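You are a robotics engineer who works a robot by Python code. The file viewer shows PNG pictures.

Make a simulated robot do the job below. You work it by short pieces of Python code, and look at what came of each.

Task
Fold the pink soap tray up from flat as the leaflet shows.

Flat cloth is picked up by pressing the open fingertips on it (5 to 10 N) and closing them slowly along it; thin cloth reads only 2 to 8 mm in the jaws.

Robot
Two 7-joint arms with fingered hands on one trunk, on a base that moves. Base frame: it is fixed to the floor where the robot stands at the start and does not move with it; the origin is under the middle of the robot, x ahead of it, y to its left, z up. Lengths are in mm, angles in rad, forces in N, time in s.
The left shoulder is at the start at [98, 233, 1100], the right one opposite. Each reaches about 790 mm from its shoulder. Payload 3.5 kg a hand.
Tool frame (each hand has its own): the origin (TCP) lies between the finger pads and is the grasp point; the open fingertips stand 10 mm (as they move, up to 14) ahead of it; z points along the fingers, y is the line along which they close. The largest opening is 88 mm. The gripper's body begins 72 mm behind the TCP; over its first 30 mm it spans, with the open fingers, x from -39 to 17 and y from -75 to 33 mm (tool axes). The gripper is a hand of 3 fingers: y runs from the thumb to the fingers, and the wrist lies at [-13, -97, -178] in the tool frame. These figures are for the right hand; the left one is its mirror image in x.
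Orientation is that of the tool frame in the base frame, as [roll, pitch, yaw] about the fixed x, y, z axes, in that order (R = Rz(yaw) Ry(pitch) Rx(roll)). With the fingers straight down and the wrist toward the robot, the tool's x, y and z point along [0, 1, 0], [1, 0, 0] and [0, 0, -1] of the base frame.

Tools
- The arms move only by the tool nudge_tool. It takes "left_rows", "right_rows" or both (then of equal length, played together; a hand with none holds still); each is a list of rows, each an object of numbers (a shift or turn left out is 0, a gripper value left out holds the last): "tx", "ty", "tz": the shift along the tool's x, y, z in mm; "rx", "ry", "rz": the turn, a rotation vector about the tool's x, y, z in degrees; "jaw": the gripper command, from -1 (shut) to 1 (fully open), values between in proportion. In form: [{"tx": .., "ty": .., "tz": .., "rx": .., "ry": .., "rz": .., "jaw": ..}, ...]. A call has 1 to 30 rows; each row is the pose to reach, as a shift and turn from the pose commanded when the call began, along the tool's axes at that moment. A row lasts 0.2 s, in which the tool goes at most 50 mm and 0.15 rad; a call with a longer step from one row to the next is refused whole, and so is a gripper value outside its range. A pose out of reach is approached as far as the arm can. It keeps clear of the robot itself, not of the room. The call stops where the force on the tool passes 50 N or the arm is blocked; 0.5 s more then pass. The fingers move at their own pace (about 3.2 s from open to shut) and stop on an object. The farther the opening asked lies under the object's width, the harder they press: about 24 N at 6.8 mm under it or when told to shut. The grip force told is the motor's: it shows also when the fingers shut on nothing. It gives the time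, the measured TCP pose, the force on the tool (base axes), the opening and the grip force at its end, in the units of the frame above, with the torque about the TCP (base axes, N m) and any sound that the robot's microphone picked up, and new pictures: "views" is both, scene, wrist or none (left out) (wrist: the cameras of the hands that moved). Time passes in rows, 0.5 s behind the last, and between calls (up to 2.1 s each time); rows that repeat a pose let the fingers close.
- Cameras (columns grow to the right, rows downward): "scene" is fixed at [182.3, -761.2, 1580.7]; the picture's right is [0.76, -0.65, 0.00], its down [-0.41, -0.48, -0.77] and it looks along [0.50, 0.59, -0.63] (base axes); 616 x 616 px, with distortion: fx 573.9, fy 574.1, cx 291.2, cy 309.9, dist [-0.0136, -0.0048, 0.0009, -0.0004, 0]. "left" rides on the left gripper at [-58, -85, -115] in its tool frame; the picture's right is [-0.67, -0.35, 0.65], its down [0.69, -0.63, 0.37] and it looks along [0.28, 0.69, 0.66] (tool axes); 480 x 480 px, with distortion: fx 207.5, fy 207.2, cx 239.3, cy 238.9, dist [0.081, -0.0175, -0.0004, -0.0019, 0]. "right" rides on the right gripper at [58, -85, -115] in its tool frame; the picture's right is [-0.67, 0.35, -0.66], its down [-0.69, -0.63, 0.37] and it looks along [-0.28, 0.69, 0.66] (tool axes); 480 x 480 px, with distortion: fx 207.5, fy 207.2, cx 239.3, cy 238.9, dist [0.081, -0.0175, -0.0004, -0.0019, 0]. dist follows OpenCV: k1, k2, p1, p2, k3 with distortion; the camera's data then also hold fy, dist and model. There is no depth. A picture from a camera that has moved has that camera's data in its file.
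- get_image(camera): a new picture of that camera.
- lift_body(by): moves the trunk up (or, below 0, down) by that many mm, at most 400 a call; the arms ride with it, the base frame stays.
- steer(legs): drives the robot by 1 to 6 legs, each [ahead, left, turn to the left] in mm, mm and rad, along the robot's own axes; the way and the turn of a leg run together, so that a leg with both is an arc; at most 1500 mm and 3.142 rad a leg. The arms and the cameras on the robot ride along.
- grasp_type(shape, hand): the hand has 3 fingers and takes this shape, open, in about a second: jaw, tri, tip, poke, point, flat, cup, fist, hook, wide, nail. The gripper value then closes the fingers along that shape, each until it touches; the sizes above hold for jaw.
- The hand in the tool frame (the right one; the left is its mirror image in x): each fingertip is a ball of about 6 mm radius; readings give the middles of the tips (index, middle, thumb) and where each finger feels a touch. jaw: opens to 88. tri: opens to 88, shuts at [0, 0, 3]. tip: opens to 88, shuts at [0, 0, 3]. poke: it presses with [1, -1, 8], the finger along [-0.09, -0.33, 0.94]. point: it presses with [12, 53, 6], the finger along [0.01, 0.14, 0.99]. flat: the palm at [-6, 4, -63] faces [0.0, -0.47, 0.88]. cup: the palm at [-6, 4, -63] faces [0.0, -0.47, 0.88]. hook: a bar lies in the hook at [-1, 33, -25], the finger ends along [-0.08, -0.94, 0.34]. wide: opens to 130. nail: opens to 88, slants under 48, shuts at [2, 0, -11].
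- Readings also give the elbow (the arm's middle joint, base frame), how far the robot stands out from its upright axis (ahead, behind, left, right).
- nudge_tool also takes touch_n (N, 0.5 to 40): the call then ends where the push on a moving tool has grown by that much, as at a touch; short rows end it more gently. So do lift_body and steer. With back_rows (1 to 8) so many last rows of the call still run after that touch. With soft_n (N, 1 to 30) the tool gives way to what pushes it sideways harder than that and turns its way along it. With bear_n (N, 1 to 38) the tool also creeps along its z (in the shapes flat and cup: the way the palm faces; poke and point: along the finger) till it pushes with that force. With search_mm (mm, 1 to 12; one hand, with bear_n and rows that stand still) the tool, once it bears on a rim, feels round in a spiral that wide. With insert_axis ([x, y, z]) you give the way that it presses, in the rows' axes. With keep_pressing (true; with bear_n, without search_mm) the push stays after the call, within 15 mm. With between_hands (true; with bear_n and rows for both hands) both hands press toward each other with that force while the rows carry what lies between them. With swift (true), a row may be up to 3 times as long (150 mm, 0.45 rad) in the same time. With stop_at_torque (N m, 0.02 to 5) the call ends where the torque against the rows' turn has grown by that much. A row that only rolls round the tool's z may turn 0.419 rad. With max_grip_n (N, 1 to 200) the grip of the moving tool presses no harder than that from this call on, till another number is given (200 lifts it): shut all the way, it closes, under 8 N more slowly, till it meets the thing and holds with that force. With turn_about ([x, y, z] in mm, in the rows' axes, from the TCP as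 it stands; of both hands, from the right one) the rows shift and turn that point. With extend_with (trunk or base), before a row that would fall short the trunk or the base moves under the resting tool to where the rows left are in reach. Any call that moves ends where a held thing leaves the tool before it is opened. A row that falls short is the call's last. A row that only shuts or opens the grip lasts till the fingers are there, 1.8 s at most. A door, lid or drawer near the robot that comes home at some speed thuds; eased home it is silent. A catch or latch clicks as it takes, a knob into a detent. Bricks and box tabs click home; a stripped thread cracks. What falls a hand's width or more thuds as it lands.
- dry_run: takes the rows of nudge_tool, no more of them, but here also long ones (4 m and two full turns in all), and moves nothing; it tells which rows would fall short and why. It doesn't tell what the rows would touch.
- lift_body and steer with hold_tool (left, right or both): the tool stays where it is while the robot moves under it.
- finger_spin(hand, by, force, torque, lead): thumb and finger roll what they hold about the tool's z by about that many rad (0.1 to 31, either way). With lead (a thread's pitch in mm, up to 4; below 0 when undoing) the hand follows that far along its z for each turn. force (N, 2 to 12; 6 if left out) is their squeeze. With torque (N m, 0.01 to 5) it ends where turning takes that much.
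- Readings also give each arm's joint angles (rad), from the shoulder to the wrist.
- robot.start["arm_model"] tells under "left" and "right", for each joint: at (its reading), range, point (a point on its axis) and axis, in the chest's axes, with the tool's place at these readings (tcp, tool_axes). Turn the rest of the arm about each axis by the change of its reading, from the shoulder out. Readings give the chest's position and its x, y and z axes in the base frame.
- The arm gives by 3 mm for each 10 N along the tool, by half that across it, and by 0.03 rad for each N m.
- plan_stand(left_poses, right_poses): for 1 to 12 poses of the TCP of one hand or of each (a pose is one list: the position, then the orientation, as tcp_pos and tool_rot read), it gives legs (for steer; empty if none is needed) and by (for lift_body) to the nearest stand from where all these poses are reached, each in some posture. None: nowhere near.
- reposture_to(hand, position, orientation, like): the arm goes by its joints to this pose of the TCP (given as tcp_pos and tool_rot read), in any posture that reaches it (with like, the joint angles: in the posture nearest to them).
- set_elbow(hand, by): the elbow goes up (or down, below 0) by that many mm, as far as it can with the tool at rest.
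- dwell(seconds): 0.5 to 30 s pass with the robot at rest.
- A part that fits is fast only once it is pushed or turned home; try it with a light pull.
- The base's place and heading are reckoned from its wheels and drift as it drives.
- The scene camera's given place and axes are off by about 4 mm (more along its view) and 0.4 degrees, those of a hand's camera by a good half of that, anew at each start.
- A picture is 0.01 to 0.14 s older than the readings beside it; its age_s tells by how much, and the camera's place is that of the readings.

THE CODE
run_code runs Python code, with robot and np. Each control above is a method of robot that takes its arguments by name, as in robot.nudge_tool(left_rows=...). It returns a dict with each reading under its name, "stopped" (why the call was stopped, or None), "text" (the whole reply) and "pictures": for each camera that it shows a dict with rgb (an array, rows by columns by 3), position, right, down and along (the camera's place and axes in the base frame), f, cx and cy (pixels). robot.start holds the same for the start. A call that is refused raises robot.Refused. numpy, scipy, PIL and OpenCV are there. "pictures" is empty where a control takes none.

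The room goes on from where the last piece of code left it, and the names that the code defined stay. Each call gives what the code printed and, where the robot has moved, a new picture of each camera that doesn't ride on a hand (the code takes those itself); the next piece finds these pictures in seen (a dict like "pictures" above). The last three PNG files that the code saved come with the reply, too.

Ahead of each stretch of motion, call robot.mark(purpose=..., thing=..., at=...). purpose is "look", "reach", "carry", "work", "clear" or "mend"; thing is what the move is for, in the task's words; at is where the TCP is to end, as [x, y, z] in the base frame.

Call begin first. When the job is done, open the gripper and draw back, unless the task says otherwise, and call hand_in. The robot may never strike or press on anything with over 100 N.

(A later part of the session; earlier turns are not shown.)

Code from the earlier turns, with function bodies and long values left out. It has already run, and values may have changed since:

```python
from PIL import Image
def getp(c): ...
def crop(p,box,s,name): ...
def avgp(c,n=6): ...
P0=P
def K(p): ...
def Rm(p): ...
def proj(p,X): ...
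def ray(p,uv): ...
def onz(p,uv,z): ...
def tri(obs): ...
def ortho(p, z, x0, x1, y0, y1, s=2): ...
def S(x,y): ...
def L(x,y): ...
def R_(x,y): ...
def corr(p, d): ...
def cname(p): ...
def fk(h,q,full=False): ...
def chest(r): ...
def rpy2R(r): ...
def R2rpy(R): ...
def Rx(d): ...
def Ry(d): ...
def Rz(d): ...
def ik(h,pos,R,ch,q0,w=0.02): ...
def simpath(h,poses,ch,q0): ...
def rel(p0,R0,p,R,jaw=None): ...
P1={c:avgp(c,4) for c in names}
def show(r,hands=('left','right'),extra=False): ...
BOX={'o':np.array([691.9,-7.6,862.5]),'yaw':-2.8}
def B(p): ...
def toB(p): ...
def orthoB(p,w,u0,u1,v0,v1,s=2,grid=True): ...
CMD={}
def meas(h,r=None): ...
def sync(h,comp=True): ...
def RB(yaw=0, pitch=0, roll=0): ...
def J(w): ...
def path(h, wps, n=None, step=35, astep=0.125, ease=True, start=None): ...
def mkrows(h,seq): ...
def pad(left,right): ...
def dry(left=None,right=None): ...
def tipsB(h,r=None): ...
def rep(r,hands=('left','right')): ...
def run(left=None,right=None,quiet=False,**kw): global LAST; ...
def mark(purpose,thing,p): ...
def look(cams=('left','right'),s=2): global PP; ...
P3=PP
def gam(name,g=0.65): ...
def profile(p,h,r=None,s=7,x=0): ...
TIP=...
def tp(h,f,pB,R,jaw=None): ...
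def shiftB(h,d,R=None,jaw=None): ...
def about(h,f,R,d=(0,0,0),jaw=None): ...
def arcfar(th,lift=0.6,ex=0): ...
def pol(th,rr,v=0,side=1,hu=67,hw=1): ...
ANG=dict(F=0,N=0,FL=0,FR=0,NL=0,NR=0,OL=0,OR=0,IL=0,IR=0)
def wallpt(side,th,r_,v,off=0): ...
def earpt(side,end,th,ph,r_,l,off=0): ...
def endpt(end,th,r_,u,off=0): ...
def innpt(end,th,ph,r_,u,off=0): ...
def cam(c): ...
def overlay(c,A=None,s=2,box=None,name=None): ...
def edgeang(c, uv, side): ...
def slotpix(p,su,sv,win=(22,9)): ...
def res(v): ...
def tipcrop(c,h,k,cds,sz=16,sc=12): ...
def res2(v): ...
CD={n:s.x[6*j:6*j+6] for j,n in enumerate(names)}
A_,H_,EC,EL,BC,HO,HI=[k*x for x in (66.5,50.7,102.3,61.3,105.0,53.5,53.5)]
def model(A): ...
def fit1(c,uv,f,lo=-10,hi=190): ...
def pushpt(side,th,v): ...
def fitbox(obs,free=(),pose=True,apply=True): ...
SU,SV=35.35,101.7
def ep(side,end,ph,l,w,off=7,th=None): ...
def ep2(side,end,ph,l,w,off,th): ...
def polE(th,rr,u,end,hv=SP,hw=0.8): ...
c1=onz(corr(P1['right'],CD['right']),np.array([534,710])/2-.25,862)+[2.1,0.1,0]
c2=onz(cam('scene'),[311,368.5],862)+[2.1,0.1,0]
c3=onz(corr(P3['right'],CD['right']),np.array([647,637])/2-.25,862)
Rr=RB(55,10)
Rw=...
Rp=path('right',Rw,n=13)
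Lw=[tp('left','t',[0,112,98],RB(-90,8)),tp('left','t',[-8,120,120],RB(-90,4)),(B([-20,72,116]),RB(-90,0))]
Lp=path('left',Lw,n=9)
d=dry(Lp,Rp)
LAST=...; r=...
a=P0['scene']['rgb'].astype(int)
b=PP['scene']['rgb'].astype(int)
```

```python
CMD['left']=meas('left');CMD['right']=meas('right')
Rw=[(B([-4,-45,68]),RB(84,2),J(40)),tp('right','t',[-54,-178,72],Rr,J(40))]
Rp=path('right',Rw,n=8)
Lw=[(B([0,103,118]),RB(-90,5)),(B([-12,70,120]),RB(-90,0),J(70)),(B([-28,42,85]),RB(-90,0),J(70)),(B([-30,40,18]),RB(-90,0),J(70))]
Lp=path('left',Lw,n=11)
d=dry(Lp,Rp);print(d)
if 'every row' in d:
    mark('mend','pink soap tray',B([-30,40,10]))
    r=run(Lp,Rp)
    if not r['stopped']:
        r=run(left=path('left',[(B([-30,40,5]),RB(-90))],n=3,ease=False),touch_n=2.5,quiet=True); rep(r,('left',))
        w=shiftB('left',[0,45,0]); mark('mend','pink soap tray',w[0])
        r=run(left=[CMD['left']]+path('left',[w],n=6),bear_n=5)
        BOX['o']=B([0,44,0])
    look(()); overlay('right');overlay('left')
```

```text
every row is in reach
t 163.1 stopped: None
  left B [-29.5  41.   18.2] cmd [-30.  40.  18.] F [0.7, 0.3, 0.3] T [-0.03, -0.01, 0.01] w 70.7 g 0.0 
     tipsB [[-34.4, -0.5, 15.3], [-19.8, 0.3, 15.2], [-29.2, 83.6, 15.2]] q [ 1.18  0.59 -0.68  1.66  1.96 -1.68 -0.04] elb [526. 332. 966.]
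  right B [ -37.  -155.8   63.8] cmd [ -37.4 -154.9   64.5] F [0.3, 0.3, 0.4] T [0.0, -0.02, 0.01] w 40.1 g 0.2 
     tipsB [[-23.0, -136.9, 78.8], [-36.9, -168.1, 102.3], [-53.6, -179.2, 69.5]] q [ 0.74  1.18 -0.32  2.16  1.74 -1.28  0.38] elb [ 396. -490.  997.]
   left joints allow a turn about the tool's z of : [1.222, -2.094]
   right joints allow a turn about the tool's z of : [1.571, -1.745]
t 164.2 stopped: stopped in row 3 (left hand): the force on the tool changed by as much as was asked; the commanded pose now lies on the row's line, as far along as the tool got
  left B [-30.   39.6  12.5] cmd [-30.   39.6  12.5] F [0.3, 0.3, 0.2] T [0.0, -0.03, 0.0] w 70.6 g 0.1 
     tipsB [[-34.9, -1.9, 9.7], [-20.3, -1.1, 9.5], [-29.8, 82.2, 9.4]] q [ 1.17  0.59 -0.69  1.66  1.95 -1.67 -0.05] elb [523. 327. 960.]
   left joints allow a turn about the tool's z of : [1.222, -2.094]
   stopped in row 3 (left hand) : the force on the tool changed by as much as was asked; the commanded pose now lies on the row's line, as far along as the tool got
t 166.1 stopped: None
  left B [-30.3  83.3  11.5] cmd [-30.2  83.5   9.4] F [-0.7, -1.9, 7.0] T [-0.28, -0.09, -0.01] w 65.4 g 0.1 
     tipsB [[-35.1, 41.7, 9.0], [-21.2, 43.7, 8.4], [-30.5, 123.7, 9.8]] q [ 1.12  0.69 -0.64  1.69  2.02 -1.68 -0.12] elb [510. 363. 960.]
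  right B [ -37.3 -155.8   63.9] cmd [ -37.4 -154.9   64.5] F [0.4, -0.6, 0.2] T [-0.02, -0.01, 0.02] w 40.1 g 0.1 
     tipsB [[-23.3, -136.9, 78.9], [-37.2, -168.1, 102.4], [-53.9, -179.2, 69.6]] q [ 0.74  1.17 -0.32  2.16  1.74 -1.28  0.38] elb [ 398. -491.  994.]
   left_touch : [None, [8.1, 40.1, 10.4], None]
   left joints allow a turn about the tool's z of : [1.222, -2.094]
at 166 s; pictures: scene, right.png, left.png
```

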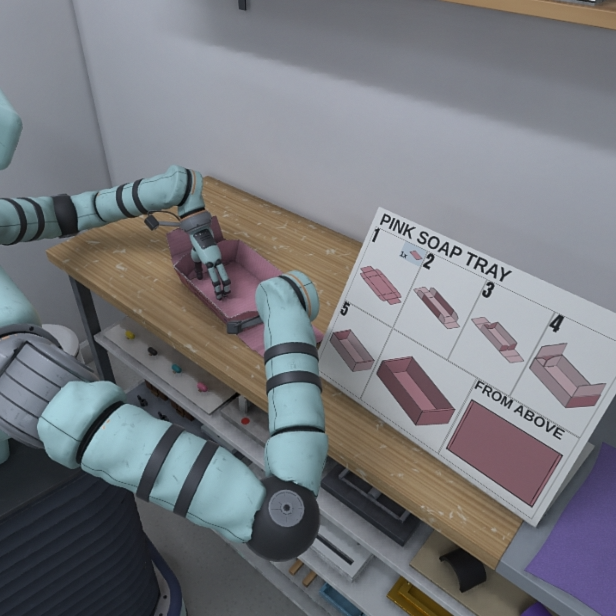

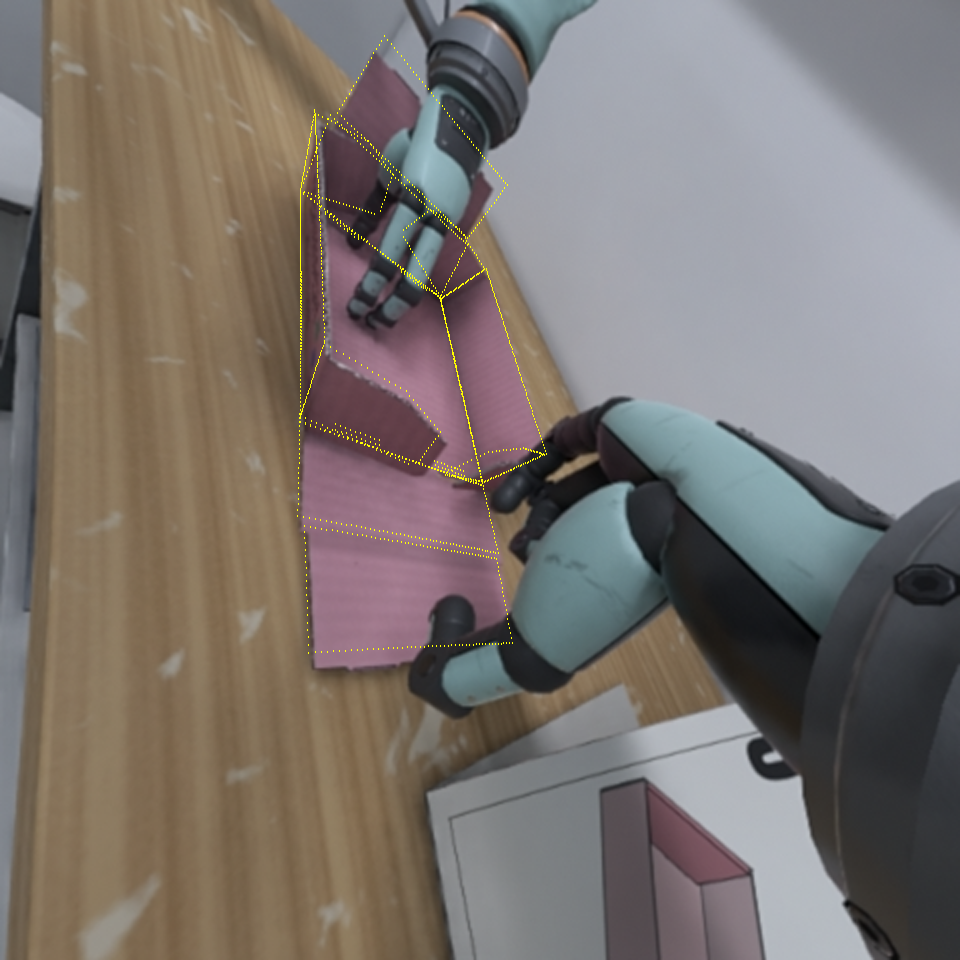

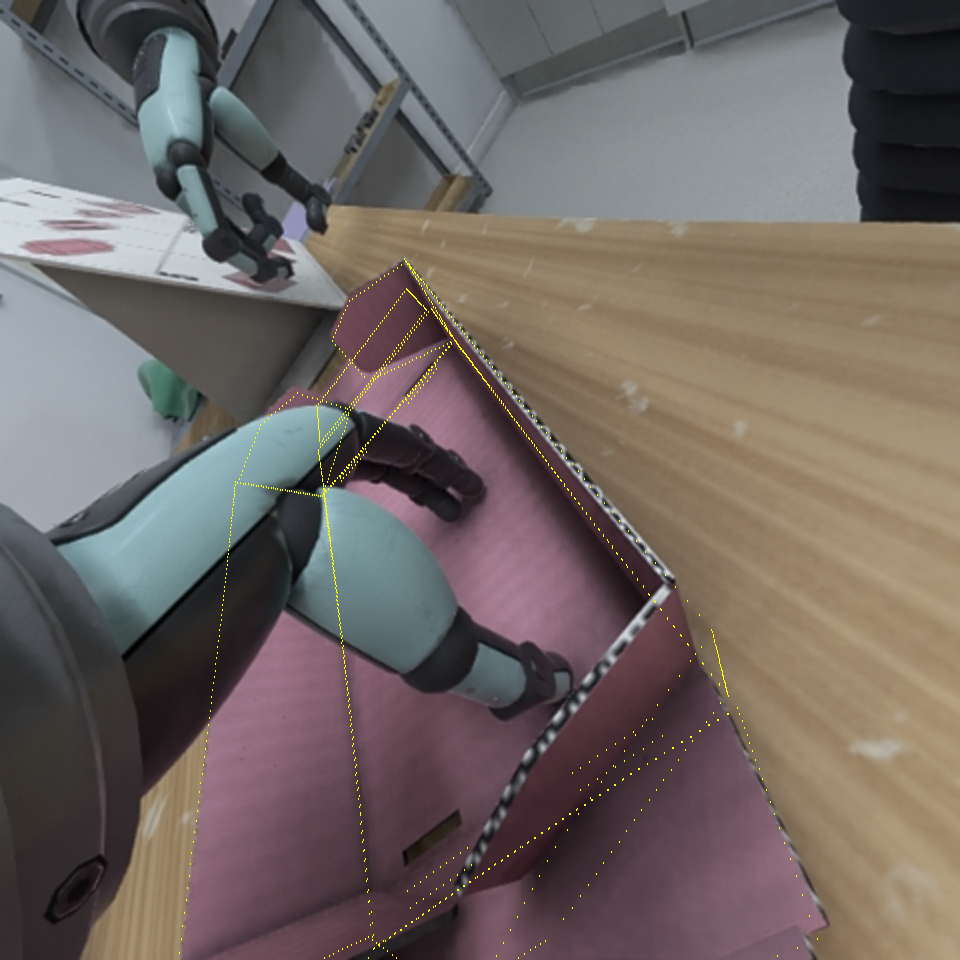

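```python
fitbox([('left',(432,838),[SU,SV,1.7]),('left',(411,392),[-21.5,-SV,1.7]),('right',(314,667),[-61.3,-213.5,1.7]),
 ('left',(670,582),lambda A:wallpt(-1,A['N'],H_,EC)),('right',(331,356),lambda A:wallpt(-1,A['N'],H_,-EC)),('left',(826,925),lambda A:endpt(1,A['OL'],HO-1,-67))],free=('N','OL'))
print(toB(c1).round(1))
mark('work','floor of the pink soap tray',CMD['left'][0])
r=run(left=[CMD['left']]*3,bear_n=22,keep_pressing=True,quiet=True); rep(r,('left',))
Rr=RB(55,10); TIP['right']['t']=np.array(LAST['right_fingertips'][2]); print(TIP['right']['t'])
seq=path('right',[tp('right','t',[-22,-223,35],Rr),tp('right','t',[-13,-224,14],Rr)],n=5)
mark('reach','right end wall of the pink soap tray',tp('right','t',[-13,-218,7],Rr)[0])
r=run(right=seq,quiet=True)
r=run(right=path('right',[tp('right','t',[-13,-224,3.5],Rr)],n=7,ease=False),touch_n=1.8); print(r['right_fingertips'])
look(()); overlay('right')
Image.fromarray(orthoB(cam('right'),1.7,-90,90,-280,-70,4)).save('a.png')
```

```text
shift [-0.71 -8.28  0.28] {'N': np.float64(75.5), 'OL': np.float64(49.6)} res [ 0.1  2.3 -3.3  1.7 -1.7  3.4 -0.1  0.7 -1.3  0.7  0.4 -0.4]
[ -14.8 -261.1    2. ]
t 167.2 stopped: None
  left B [-30.8  47.3  10.4] cmd [-31.   47.3   3.6] F [1.4, -0.9, 22.7] T [-0.27, -0.07, 0.01] w 69.4 g 0.1 
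     tipsB [[-35.8, 5.8, 8.0], [-21.9, 7.7, 7.5], [-30.5, 89.3, 6.2]] q [ 1.11  0.69 -0.64  1.69  2.01 -1.67 -0.13] elb [512. 362. 961.]
   left_mean force : [0.67, -1.18, 17.29]
   left_still pressing with : 22
   left_touch : [None, [7.9, 40.5, 9.6], [-2.1, -48.9, 7.9]]
   right_mean force : [-0.16, -0.24, -0.06]
   left joints allow a turn about the tool's z of : [1.222, -2.094]
[  0.5 -27.2 -10.7]
t 171.6 stopped: stopped in row 7 (right hand): the force on the tool changed by as much as was asked; the commanded pose now lies on the row's line, as far along as the tool got
  left B [-30.1  49.3  11.6] cmd [-31.   47.3   3.6] F [-1.3, 2.5, 21.1] T [-0.27, -0.08, 0.03] w 70.0 g 0.1 
     tipsB [[-35.1, 7.8, 8.9], [-21.0, 7.9, 9.2], [-30.6, 90.0, 9.3]] q [ 1.11  0.69 -0.64  1.69  2.02 -1.68 -0.13] elb [508. 365. 963.]
  right B [   4.3 -200.2    0.5] cmd [   4.3 -200.2    0.5] F [-0.1, 0.7, 0.4] T [-0.01, -0.01, 0.03] w 40.1 g 0.0 
     tipsB [[18.4, -181.3, 15.5], [4.2, -212.5, 39.0], [-11.5, -223.5, 7.3]] q [ 0.7   1.03 -0.39  1.95  1.66 -1.2   0.14] elb [ 404. -473.  956.]
   left_still pressing with : 22
   left_touch : [None, [8.2, 41.3, 8.2], [-2.6, -46.0, 9.4]]
   right joints allow a turn about the tool's z of : [1.745, -4.363]
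   stopped in row 7 (right hand) : the force on the tool changed by as much as was asked; the commanded pose now lies on the row's line, as far along as the tool got
[[-0.8, 25.8, -10.6], [-7.0, -3.1, -39.7], [-0.4, -26.5, -11.7]]
at 172 s; pictures: scene, right.png, a.png
```

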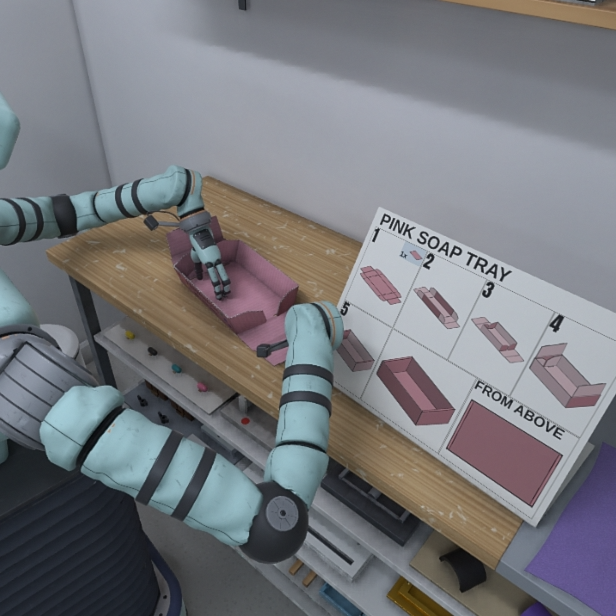

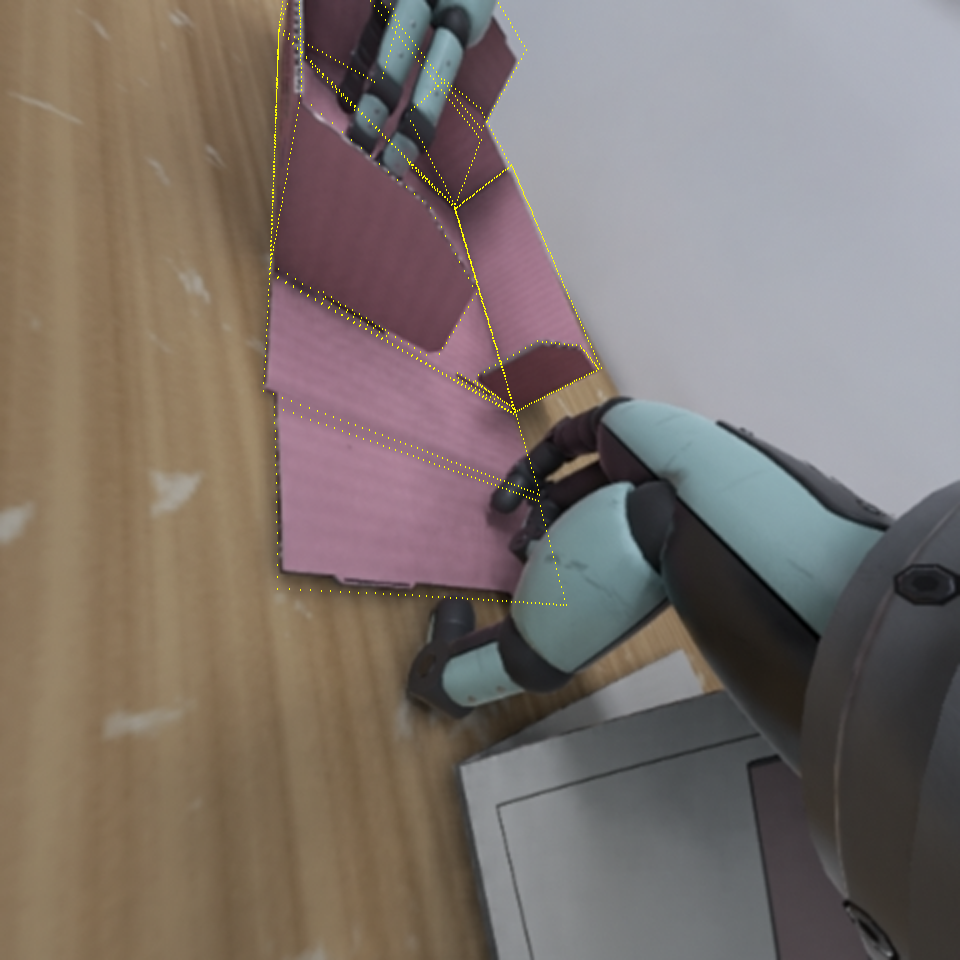

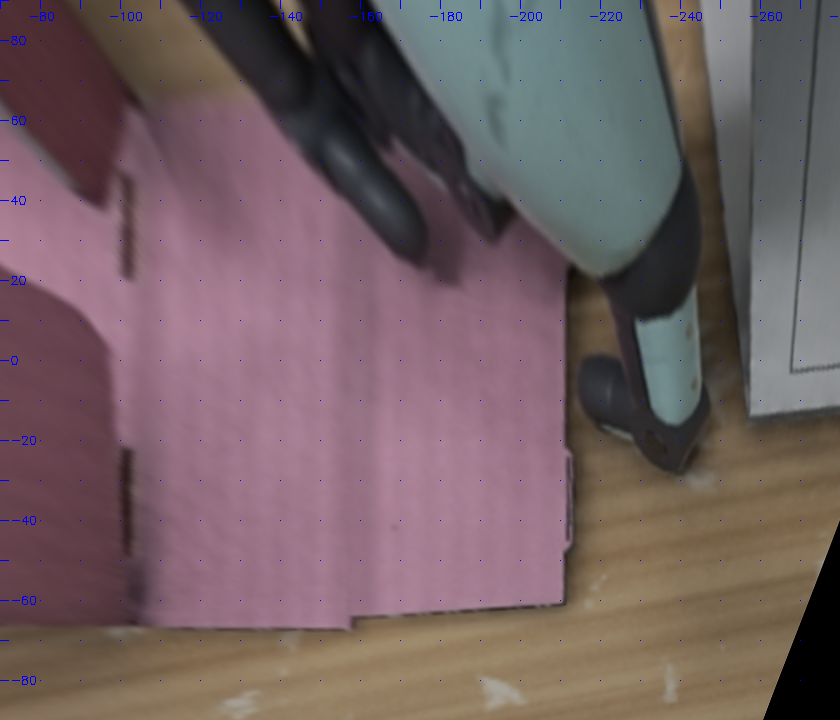

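```python
BOX['o']=B([0,1,0]); TIP['right']['t']=np.array([0,-26.7,-11.7])
Rr=CMD['right'][1]
seq=[about('right','t',Rr,[0,13.6*s_,-0.7]) for s_ in (.25,.5,.75,1)]
mark('work','right end wall of the pink soap tray',seq[-1][0])
r=run(right=seq); print(r['right_fingertips'])
```

```text
t 172.8 stopped: None
  left B [-30.1  48.4  11.4] cmd [-31.   46.3   3.6] F [0.3, 6.2, 21.9] T [-0.54, -0.11, 0.06] w 68.1 g 0.0 
     tipsB [[-35.1, 6.9, 9.3], [-21.2, 7.8, 9.7], [-30.4, 90.2, 8.5]] q [ 1.1   0.69 -0.63  1.69  2.02 -1.67 -0.14] elb [509. 363. 960.]
  right B [   2.9 -190.7    0.9] cmd [   4.3 -187.6   -0.2] F [-1.3, -13.7, 3.5] T [-0.07, 0.04, 0.18] w 40.9 g 0.0 
     tipsB [[16.9, -171.8, 15.8], [2.8, -202.8, 39.5], [-13.1, -217.0, 6.1]] q [ 0.73  1.02 -0.41  1.95  1.62 -1.22  0.18] elb [ 412. -468.  952.]
   left_still pressing with : 22
   left_touch : [None, [6.9, 40.2, 10.0], [-3.3, -46.3, 8.2]]
   right_touch : [None, None, [-0.1, -27.4, -6.5]]
   right joints allow a turn about the tool's z of : [1.571, -4.363]
[[-0.8, 25.8, -10.6], [-7.0, -3.1, -39.7], [-1.9, -29.3, -10.5]]
at 173 s; pictures: scene
```

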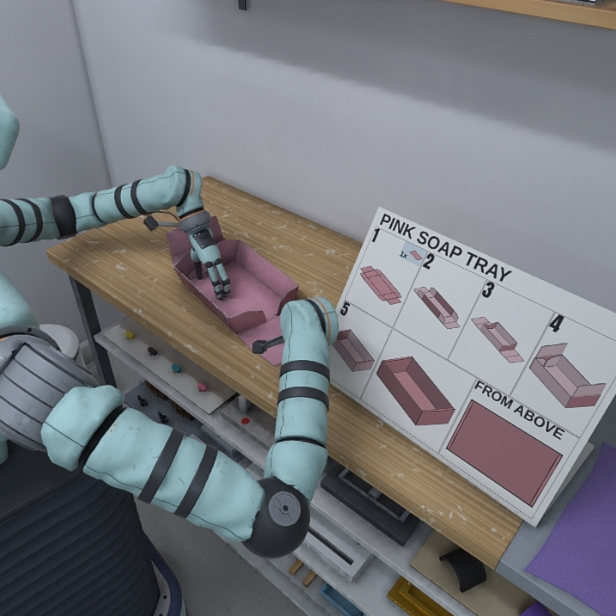

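```python
ctr=TIP['right']['t']+np.array([3.2,3.0,6.6])
c0=toB(CMD['right'][0]+CMD['right'][1]@ctr); r0=-c0[1]-159.3+0.7; print(c0,r0)
seq=[tp('right',ctr,polE(t,r0,c0[0],-1,159.3),Rr) for t in [0,3,8,15,24,34,45,56]]
mark('work','right end wall of the pink soap tray',seq[-1][0])
r=run(right=seq); print(r['right_fingertips'])
ANG['IR']=60
look(()); overlay('right')
```

```text
[ -12.25060656 -205.57223709    0.70705773] 46.9722370880293
t 175.6 stopped: None
  left B [-31.1  50.   12.7] cmd [-31.   46.3   3.6] F [-1.2, 4.7, 21.1] T [-0.37, -0.08, 0.03] w 70.5 g 0.0 
     tipsB [[-36.1, 8.5, 10.4], [-22.6, 6.5, 9.5], [-31.4, 91.9, 10.0]] q [ 1.11  0.69 -0.64  1.69  2.02 -1.67 -0.13] elb [509. 364. 960.]
  right B [   2.9 -168.3   39. ] cmd [   4.3 -167.6   38.8] F [-0.2, -0.6, -0.7] T [-0.01, -0.03, -0.03] w 40.5 g 0.1 
     tipsB [[17.0, -149.4, 54.0], [2.8, -180.5, 77.5], [-13.3, -192.1, 44.6]] q [ 0.84  1.03 -0.44  1.99  1.65 -1.27  0.31] elb [ 428. -460.  971.]
   left_still pressing with : 22
   left_touch : [None, [7.5, 44.8, 10.8], [-2.9, -46.7, 8.6]]
   right_touch : [None, None, [2.3, -22.1, -14.8]]
   right joints allow a turn about the tool's z of : [1.571, -1.92]
[[-0.8, 25.8, -10.6], [-7.0, -3.1, -39.7], [-0.3, -27.4, -10.6]]
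at 176 s; pictures: scene, right.png
```

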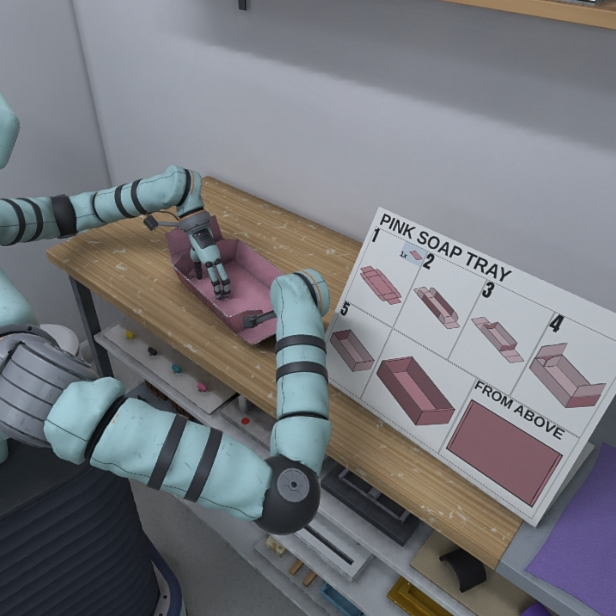

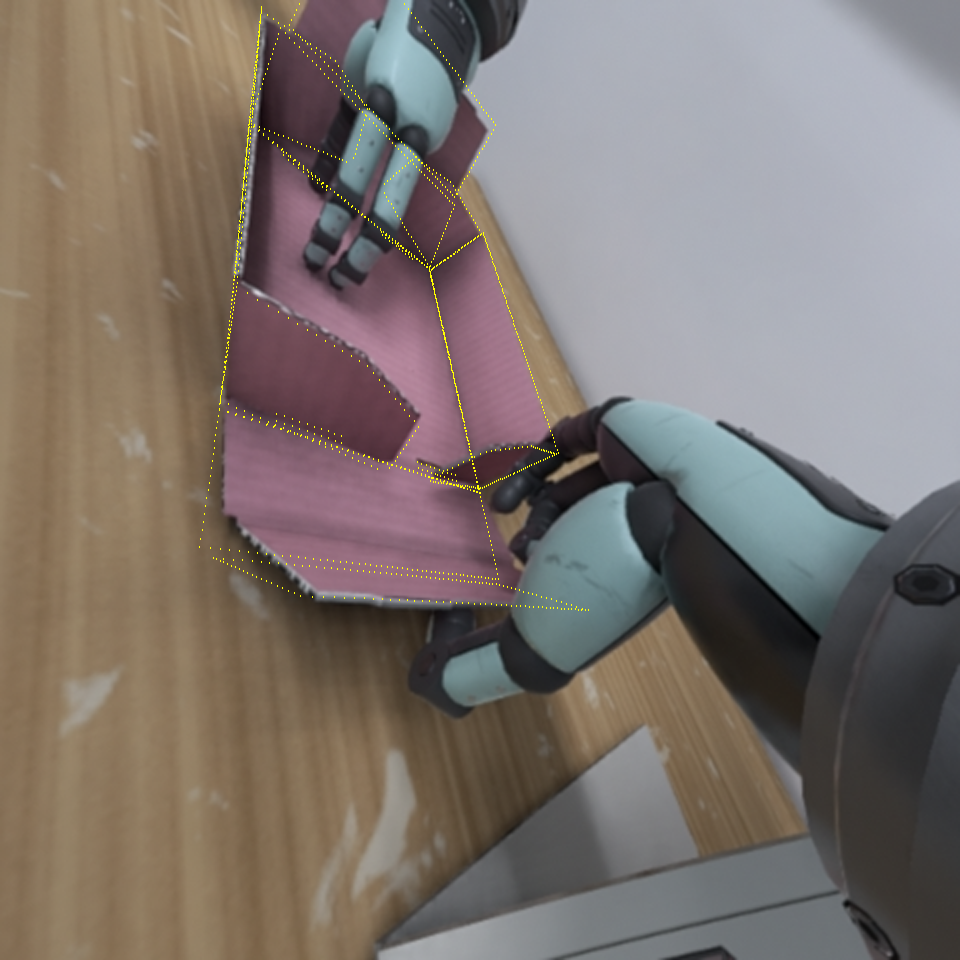

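```python
BOX['o']=B([0,1.2,0])
pts_=[(polE(t,rr_,np.interp(t,[35,90],[-12,0]),-1,BC,1.2),np.interp(t,[30,90],[55,88])) for t,rr_ in [(27,92),(32,88),(41,88),(50,88),(59,88),(68,89),(77,89),(86,89),(94,89),(100,89),(102,89)]]
seq=[tp('right','t',p_,RB(y_,10)) for p_,y_ in pts_]
d=dry(right=seq);print(d)
if 'every row' in d:
    mark('work','right end wall of the pink soap tray',seq[-1][0])
    r=run(right=seq)
    ANG.update(OR=89,IR=47,FR=88,NR=88)
    look(()); overlay('right');overlay('left')
```

```text
every row is in reach
t 178.3 stopped: None
  left B [-30.2  47.   11.8] cmd [-31.   45.1   3.6] F [-0.7, 0.9, 21.0] T [-0.17, -0.07, -0.02] w 70.4 g 0.1 
     tipsB [[-35.2, 5.5, 9.4], [-20.7, 4.4, 10.6], [-29.9, 89.3, 7.8]] q [ 1.11  0.69 -0.64  1.69  2.02 -1.68 -0.13] elb [510. 365. 960.]
  right B [  0.8 -59.8  81.2] cmd [  1.  -59.6  81.4] F [0.7, -0.9, 0.9] T [-0.05, 0.01, 0.03] w 41.2 g 0.2 
     tipsB [[2.3, -36.2, 96.1], [7.3, -69.9, 119.8], [-3.5, -88.2, 89.0]] q [ 1.2   0.76 -0.6   1.67  2.08 -1.52 -0.1 ] elb [ 519. -374.  994.]
   left_still pressing with : 22
   left_touch : [None, [8.2, 43.5, 9.9], [-3.5, -47.2, 7.9]]
   right_touch : [None, None, [1.0, -23.5, -5.2]]
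   right joints allow a turn about the tool's z of : [2.967, -1.047]
at 178 s; pictures: scene, right.png, left.png
```

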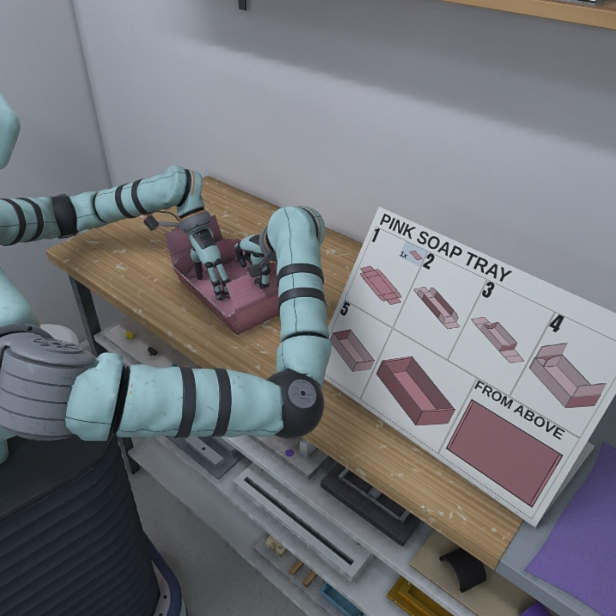

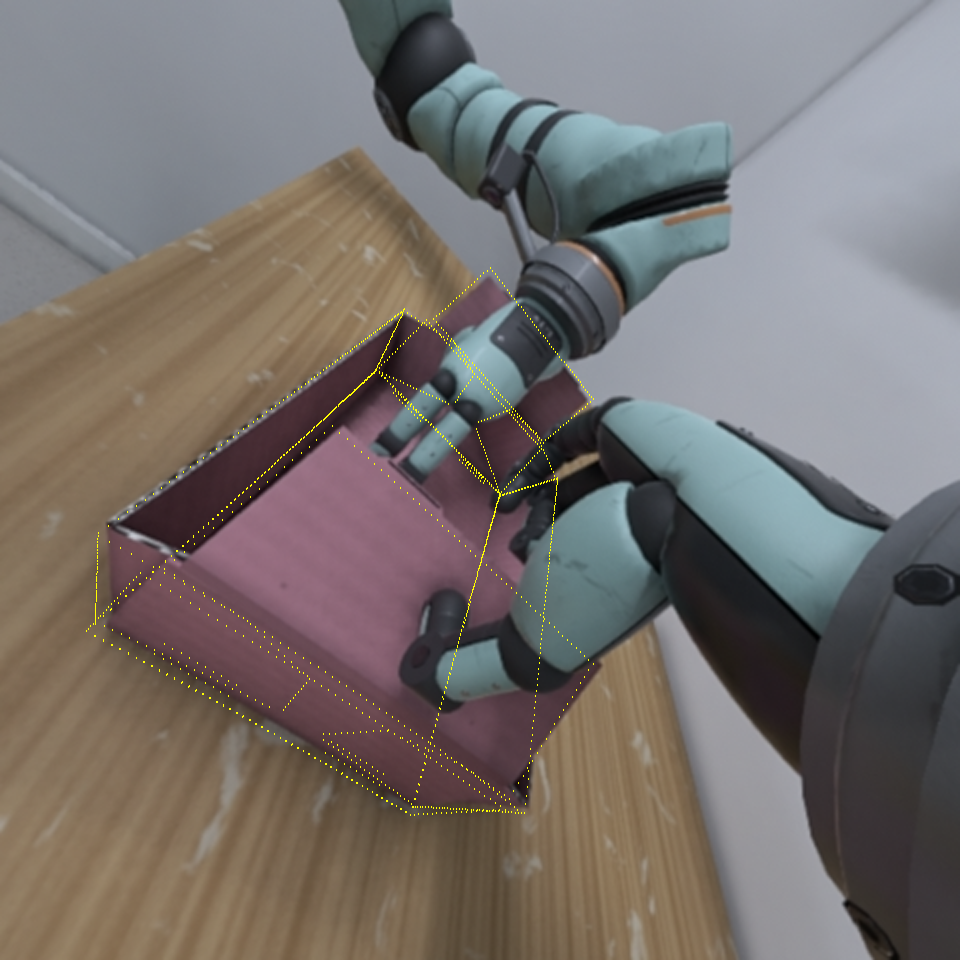

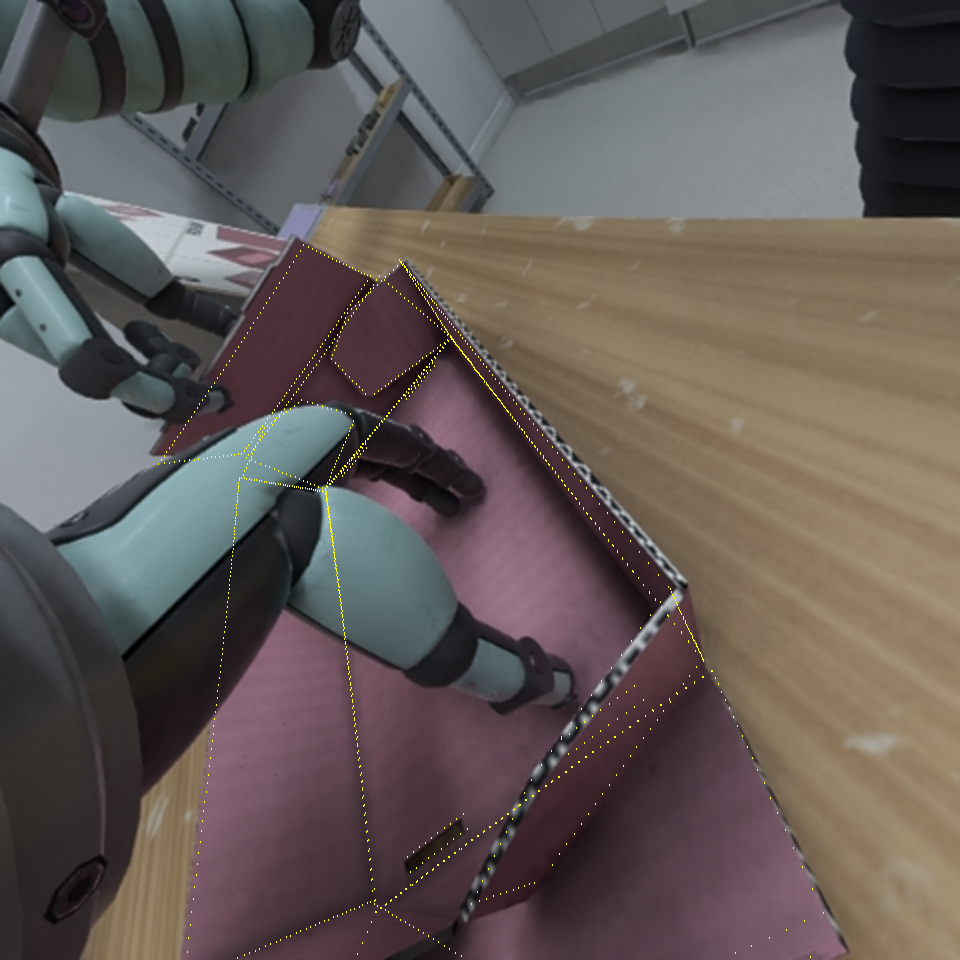

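```python
LAST=robot.dwell(seconds=2)
wps=[tp('right','t',[0,-113,99],RB(86,10)),tp('right','t',[-6,-150,116],RB(80,10)),(B([-16,-204,110]),RB(68,12))]
seq=path('right',wps,step=26)
mark('reach','right inner wall of the pink soap tray',seq[-1][0])
r=run(right=seq,quiet=True); rep(r,('right',))
if not r['stopped']:
    LAST=robot.grasp_type(shape='jaw',hand='right'); rep(LAST,('right',))
ANG.update(OR=50,IR=27,FR=72,NR=72)
look(()); overlay('right');overlay('left')
```

```text
t 183.2 stopped: None
  right B [ -17.8 -203.2  107.6] cmd [ -16. -204.  110.] F [-0.2, -0.3, 0.1] T [-0.01, 0.02, -0.01] w 41.7 g 0.1 
     tipsB [[-8.5, -182.2, 123.5], [-15.7, -216.5, 145.7], [-29.6, -230.9, 113.2]] q [ 0.88  1.17 -0.31  1.94  2.11 -1.38  0.03] elb [ 423. -484. 1017.]
   left_still pressing with : 22
   left_touch : [None, [7.1, 41.0, 9.9], [-3.1, -46.0, 10.0]]
   right joints allow a turn about the tool's z of : [1.92, -1.047]
t 184.1 stopped: None
  right B [ -17.7 -203.2  107.4] cmd [ -16. -204.  110.] F [0.4, 0.0, -0.1] T [-0.03, 0.0, -0.01] w 84.4 g 0.0 
     tipsB [[-4.2, -156.4, 115.7], [7.5, -165.1, 112.5], [-35.5, -246.9, 95.8]] q [ 0.88  1.17 -0.31  1.95  2.11 -1.38  0.03] elb [ 423. -484. 1017.]
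   left_still pressing with : 22
   left_touch : [None, [7.8, 42.1, 9.9], [-3.3, -46.2, 8.5]]
at 184 s; pictures: scene, right.png, left.png
```

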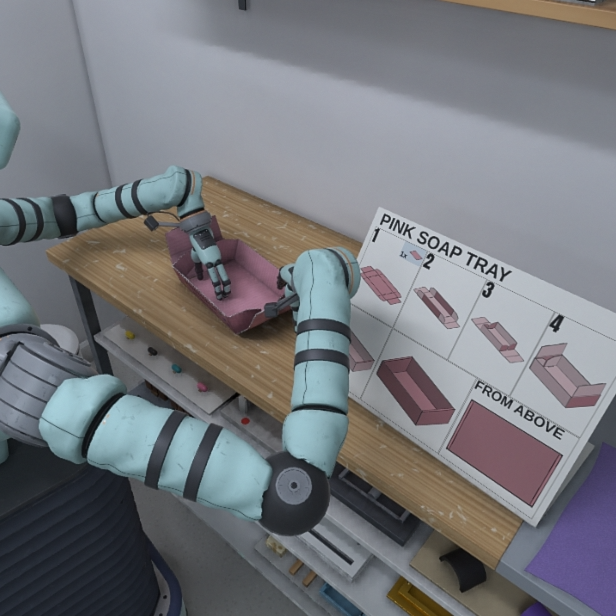

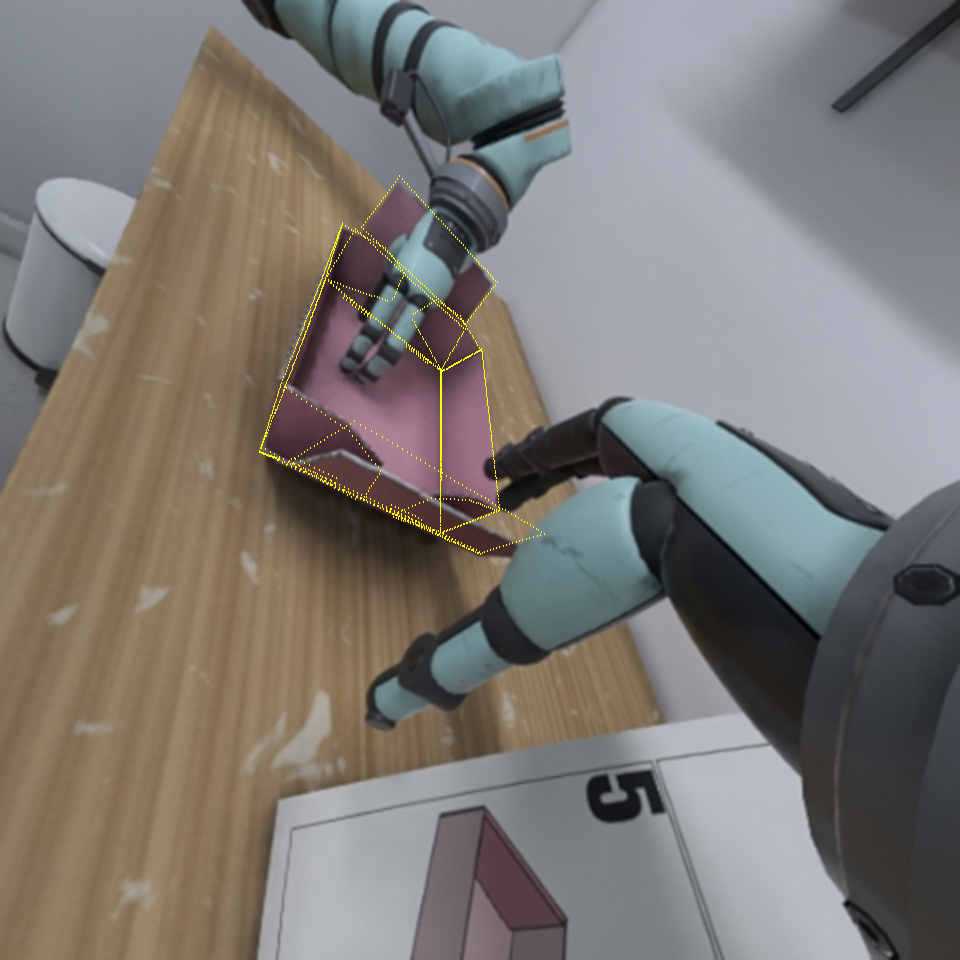

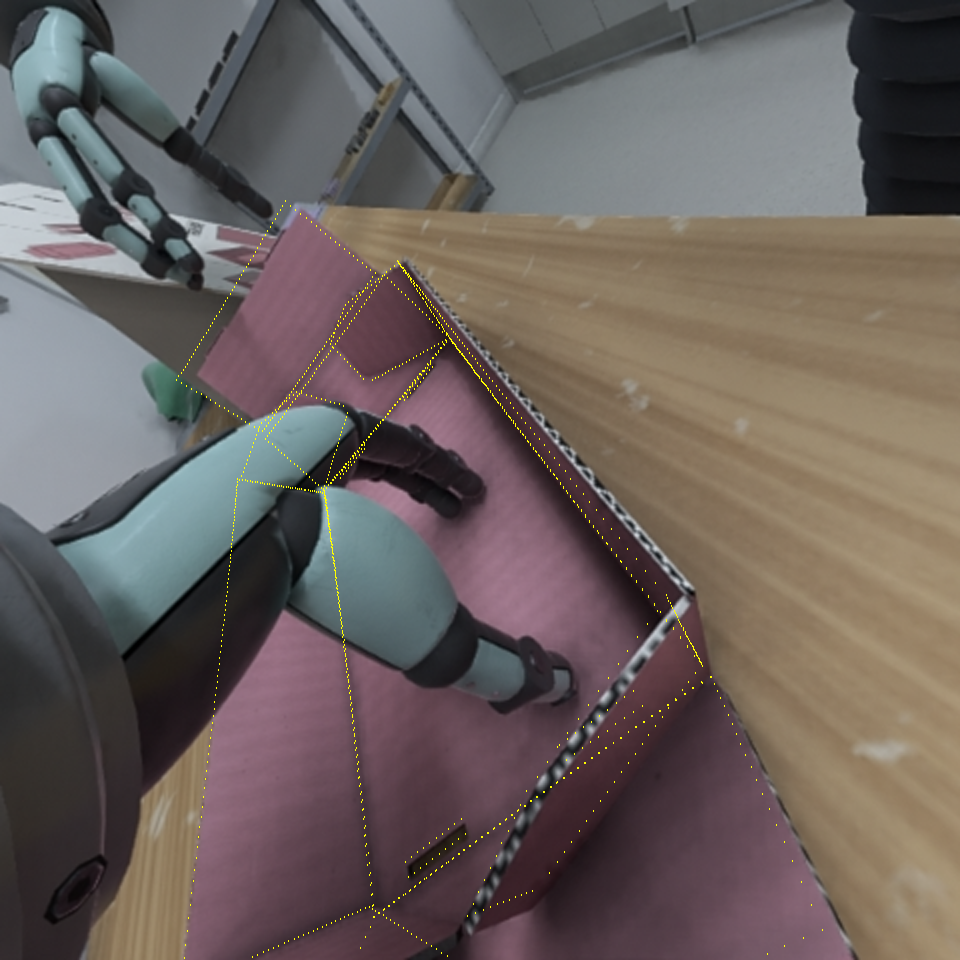

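```python
CMD['right']=(meas('right')[0],CMD['right'][1]); ANG.update(OR=47,IR=20,N=72)
FJ={'right':np.array([-2,29.3,3]),'left':np.array([2,29.3,3])}
wps=[tp('right',FJ['right'],[-6,-186,104],RB(68,13),J(46)),tp('right',FJ['right'],[-6,-186,70],RB(70,15),J(46))]
seq=path('right',wps[:1],n=4,ease=False); seq+=path('right',wps[1:],n=4,ease=False,start=wps[0][:2])
def topE(b,s_,end,u=0,off=7):
    t=np.radians(b); d=2.2+s_*np.sin(t)-off*np.cos(t); return [u,end*(BC-d),55.2+s_*np.cos(t)+off*np.sin(t)]
seq2=[tp('right',FJ['right'],p_,RB(y_,pt)) for p_,y_,pt in [([-5,-172,66],72,15),(polE(54,85,-4,-1,BC,1.2),77,15),(polE(65,85,-3,-1,BC,1.2),82,15),(polE(76,85,-1,-1,BC,1.2),87,15),(polE(87,86,0,-1,BC,1.2),90,15),(polE(98,87,0,-1,BC,1.2),90,15),(topE(50,38,-1),90,14),(topE(65,39,-1),90,13),(topE(80,40,-1),90,12),(topE(95,40,-1),90,11)]]
d=dry(right=seq+seq2);print(d)
if 'every row' in d:
    r=run(right=seq,quiet=True); rep(r,('right',)); print(r['right_fingertips'])
    mark('work','right inner wall of the pink soap tray',seq2[-1][0])
    r=run(right=seq2,quiet=True); rep(r,('right',)); print(r['right_fingertips'])
    ANG.update(OR=90,IR=95,FR=90,NR=90)
    look(()); overlay('right');overlay('left'); crop(PP['left'],(90,110,260,280),6,'a.png'); gam('a.png')
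```

```text
every row is in reach
t 186.2 stopped: None
  right B [ -16.8 -213.7   65.5] cmd [ -17.8 -212.6   65.3] F [0.5, -0.3, 0.4] T [-0.03, -0.01, 0.0] w 45.6 g 0.0 
     tipsB [[-11.7, -184.8, 69.8], [1.1, -190.7, 70.9], [-26.1, -238.7, 55.4]] q [ 0.72  1.1  -0.24  1.92  2.08 -1.34 -0.14] elb [ 402. -482.  978.]
   left_still pressing with : 22
   left_touch : [None, [6.8, 42.0, 9.5], [-3.5, -46.5, 8.9]]
   right joints allow a turn about the tool's z of : [2.094, -1.222]
[[5.1, 29.0, 3.4], [-9.0, 28.2, 2.2], [0.2, -28.4, 2.7]]
t 188.6 stopped: None
  right B [ -1.4 -93.8  63.8] cmd [ -2.  -93.1  56. ] F [-0.3, -2.6, 12.2] T [0.4, 0.0, 0.02] w 45.7 g 0.0 
     tipsB [[-6.7, -64.8, 67.1], [7.6, -65.8, 67.6], [-1.5, -121.0, 55.2]] q [ 1.1   0.81 -0.54  1.67  2.15 -1.52 -0.23] elb [ 498. -394.  980.]
   left_still pressing with : 22
   left_touch : [None, [6.7, 42.0, 10.2], [-2.7, -45.8, 7.8]]
   right_touch : [[7.9, 29.5, 9.8], [-7.4, 28.9, 8.7], None]
   right joints allow a turn about the tool's z of : [2.269, -1.047]
[[5.3, 29.1, 2.9], [-9.0, 28.2, 2.2], [0.2, -28.4, 2.7]]
at 189 s; pictures: scene, right.png, left.png, a.png
```

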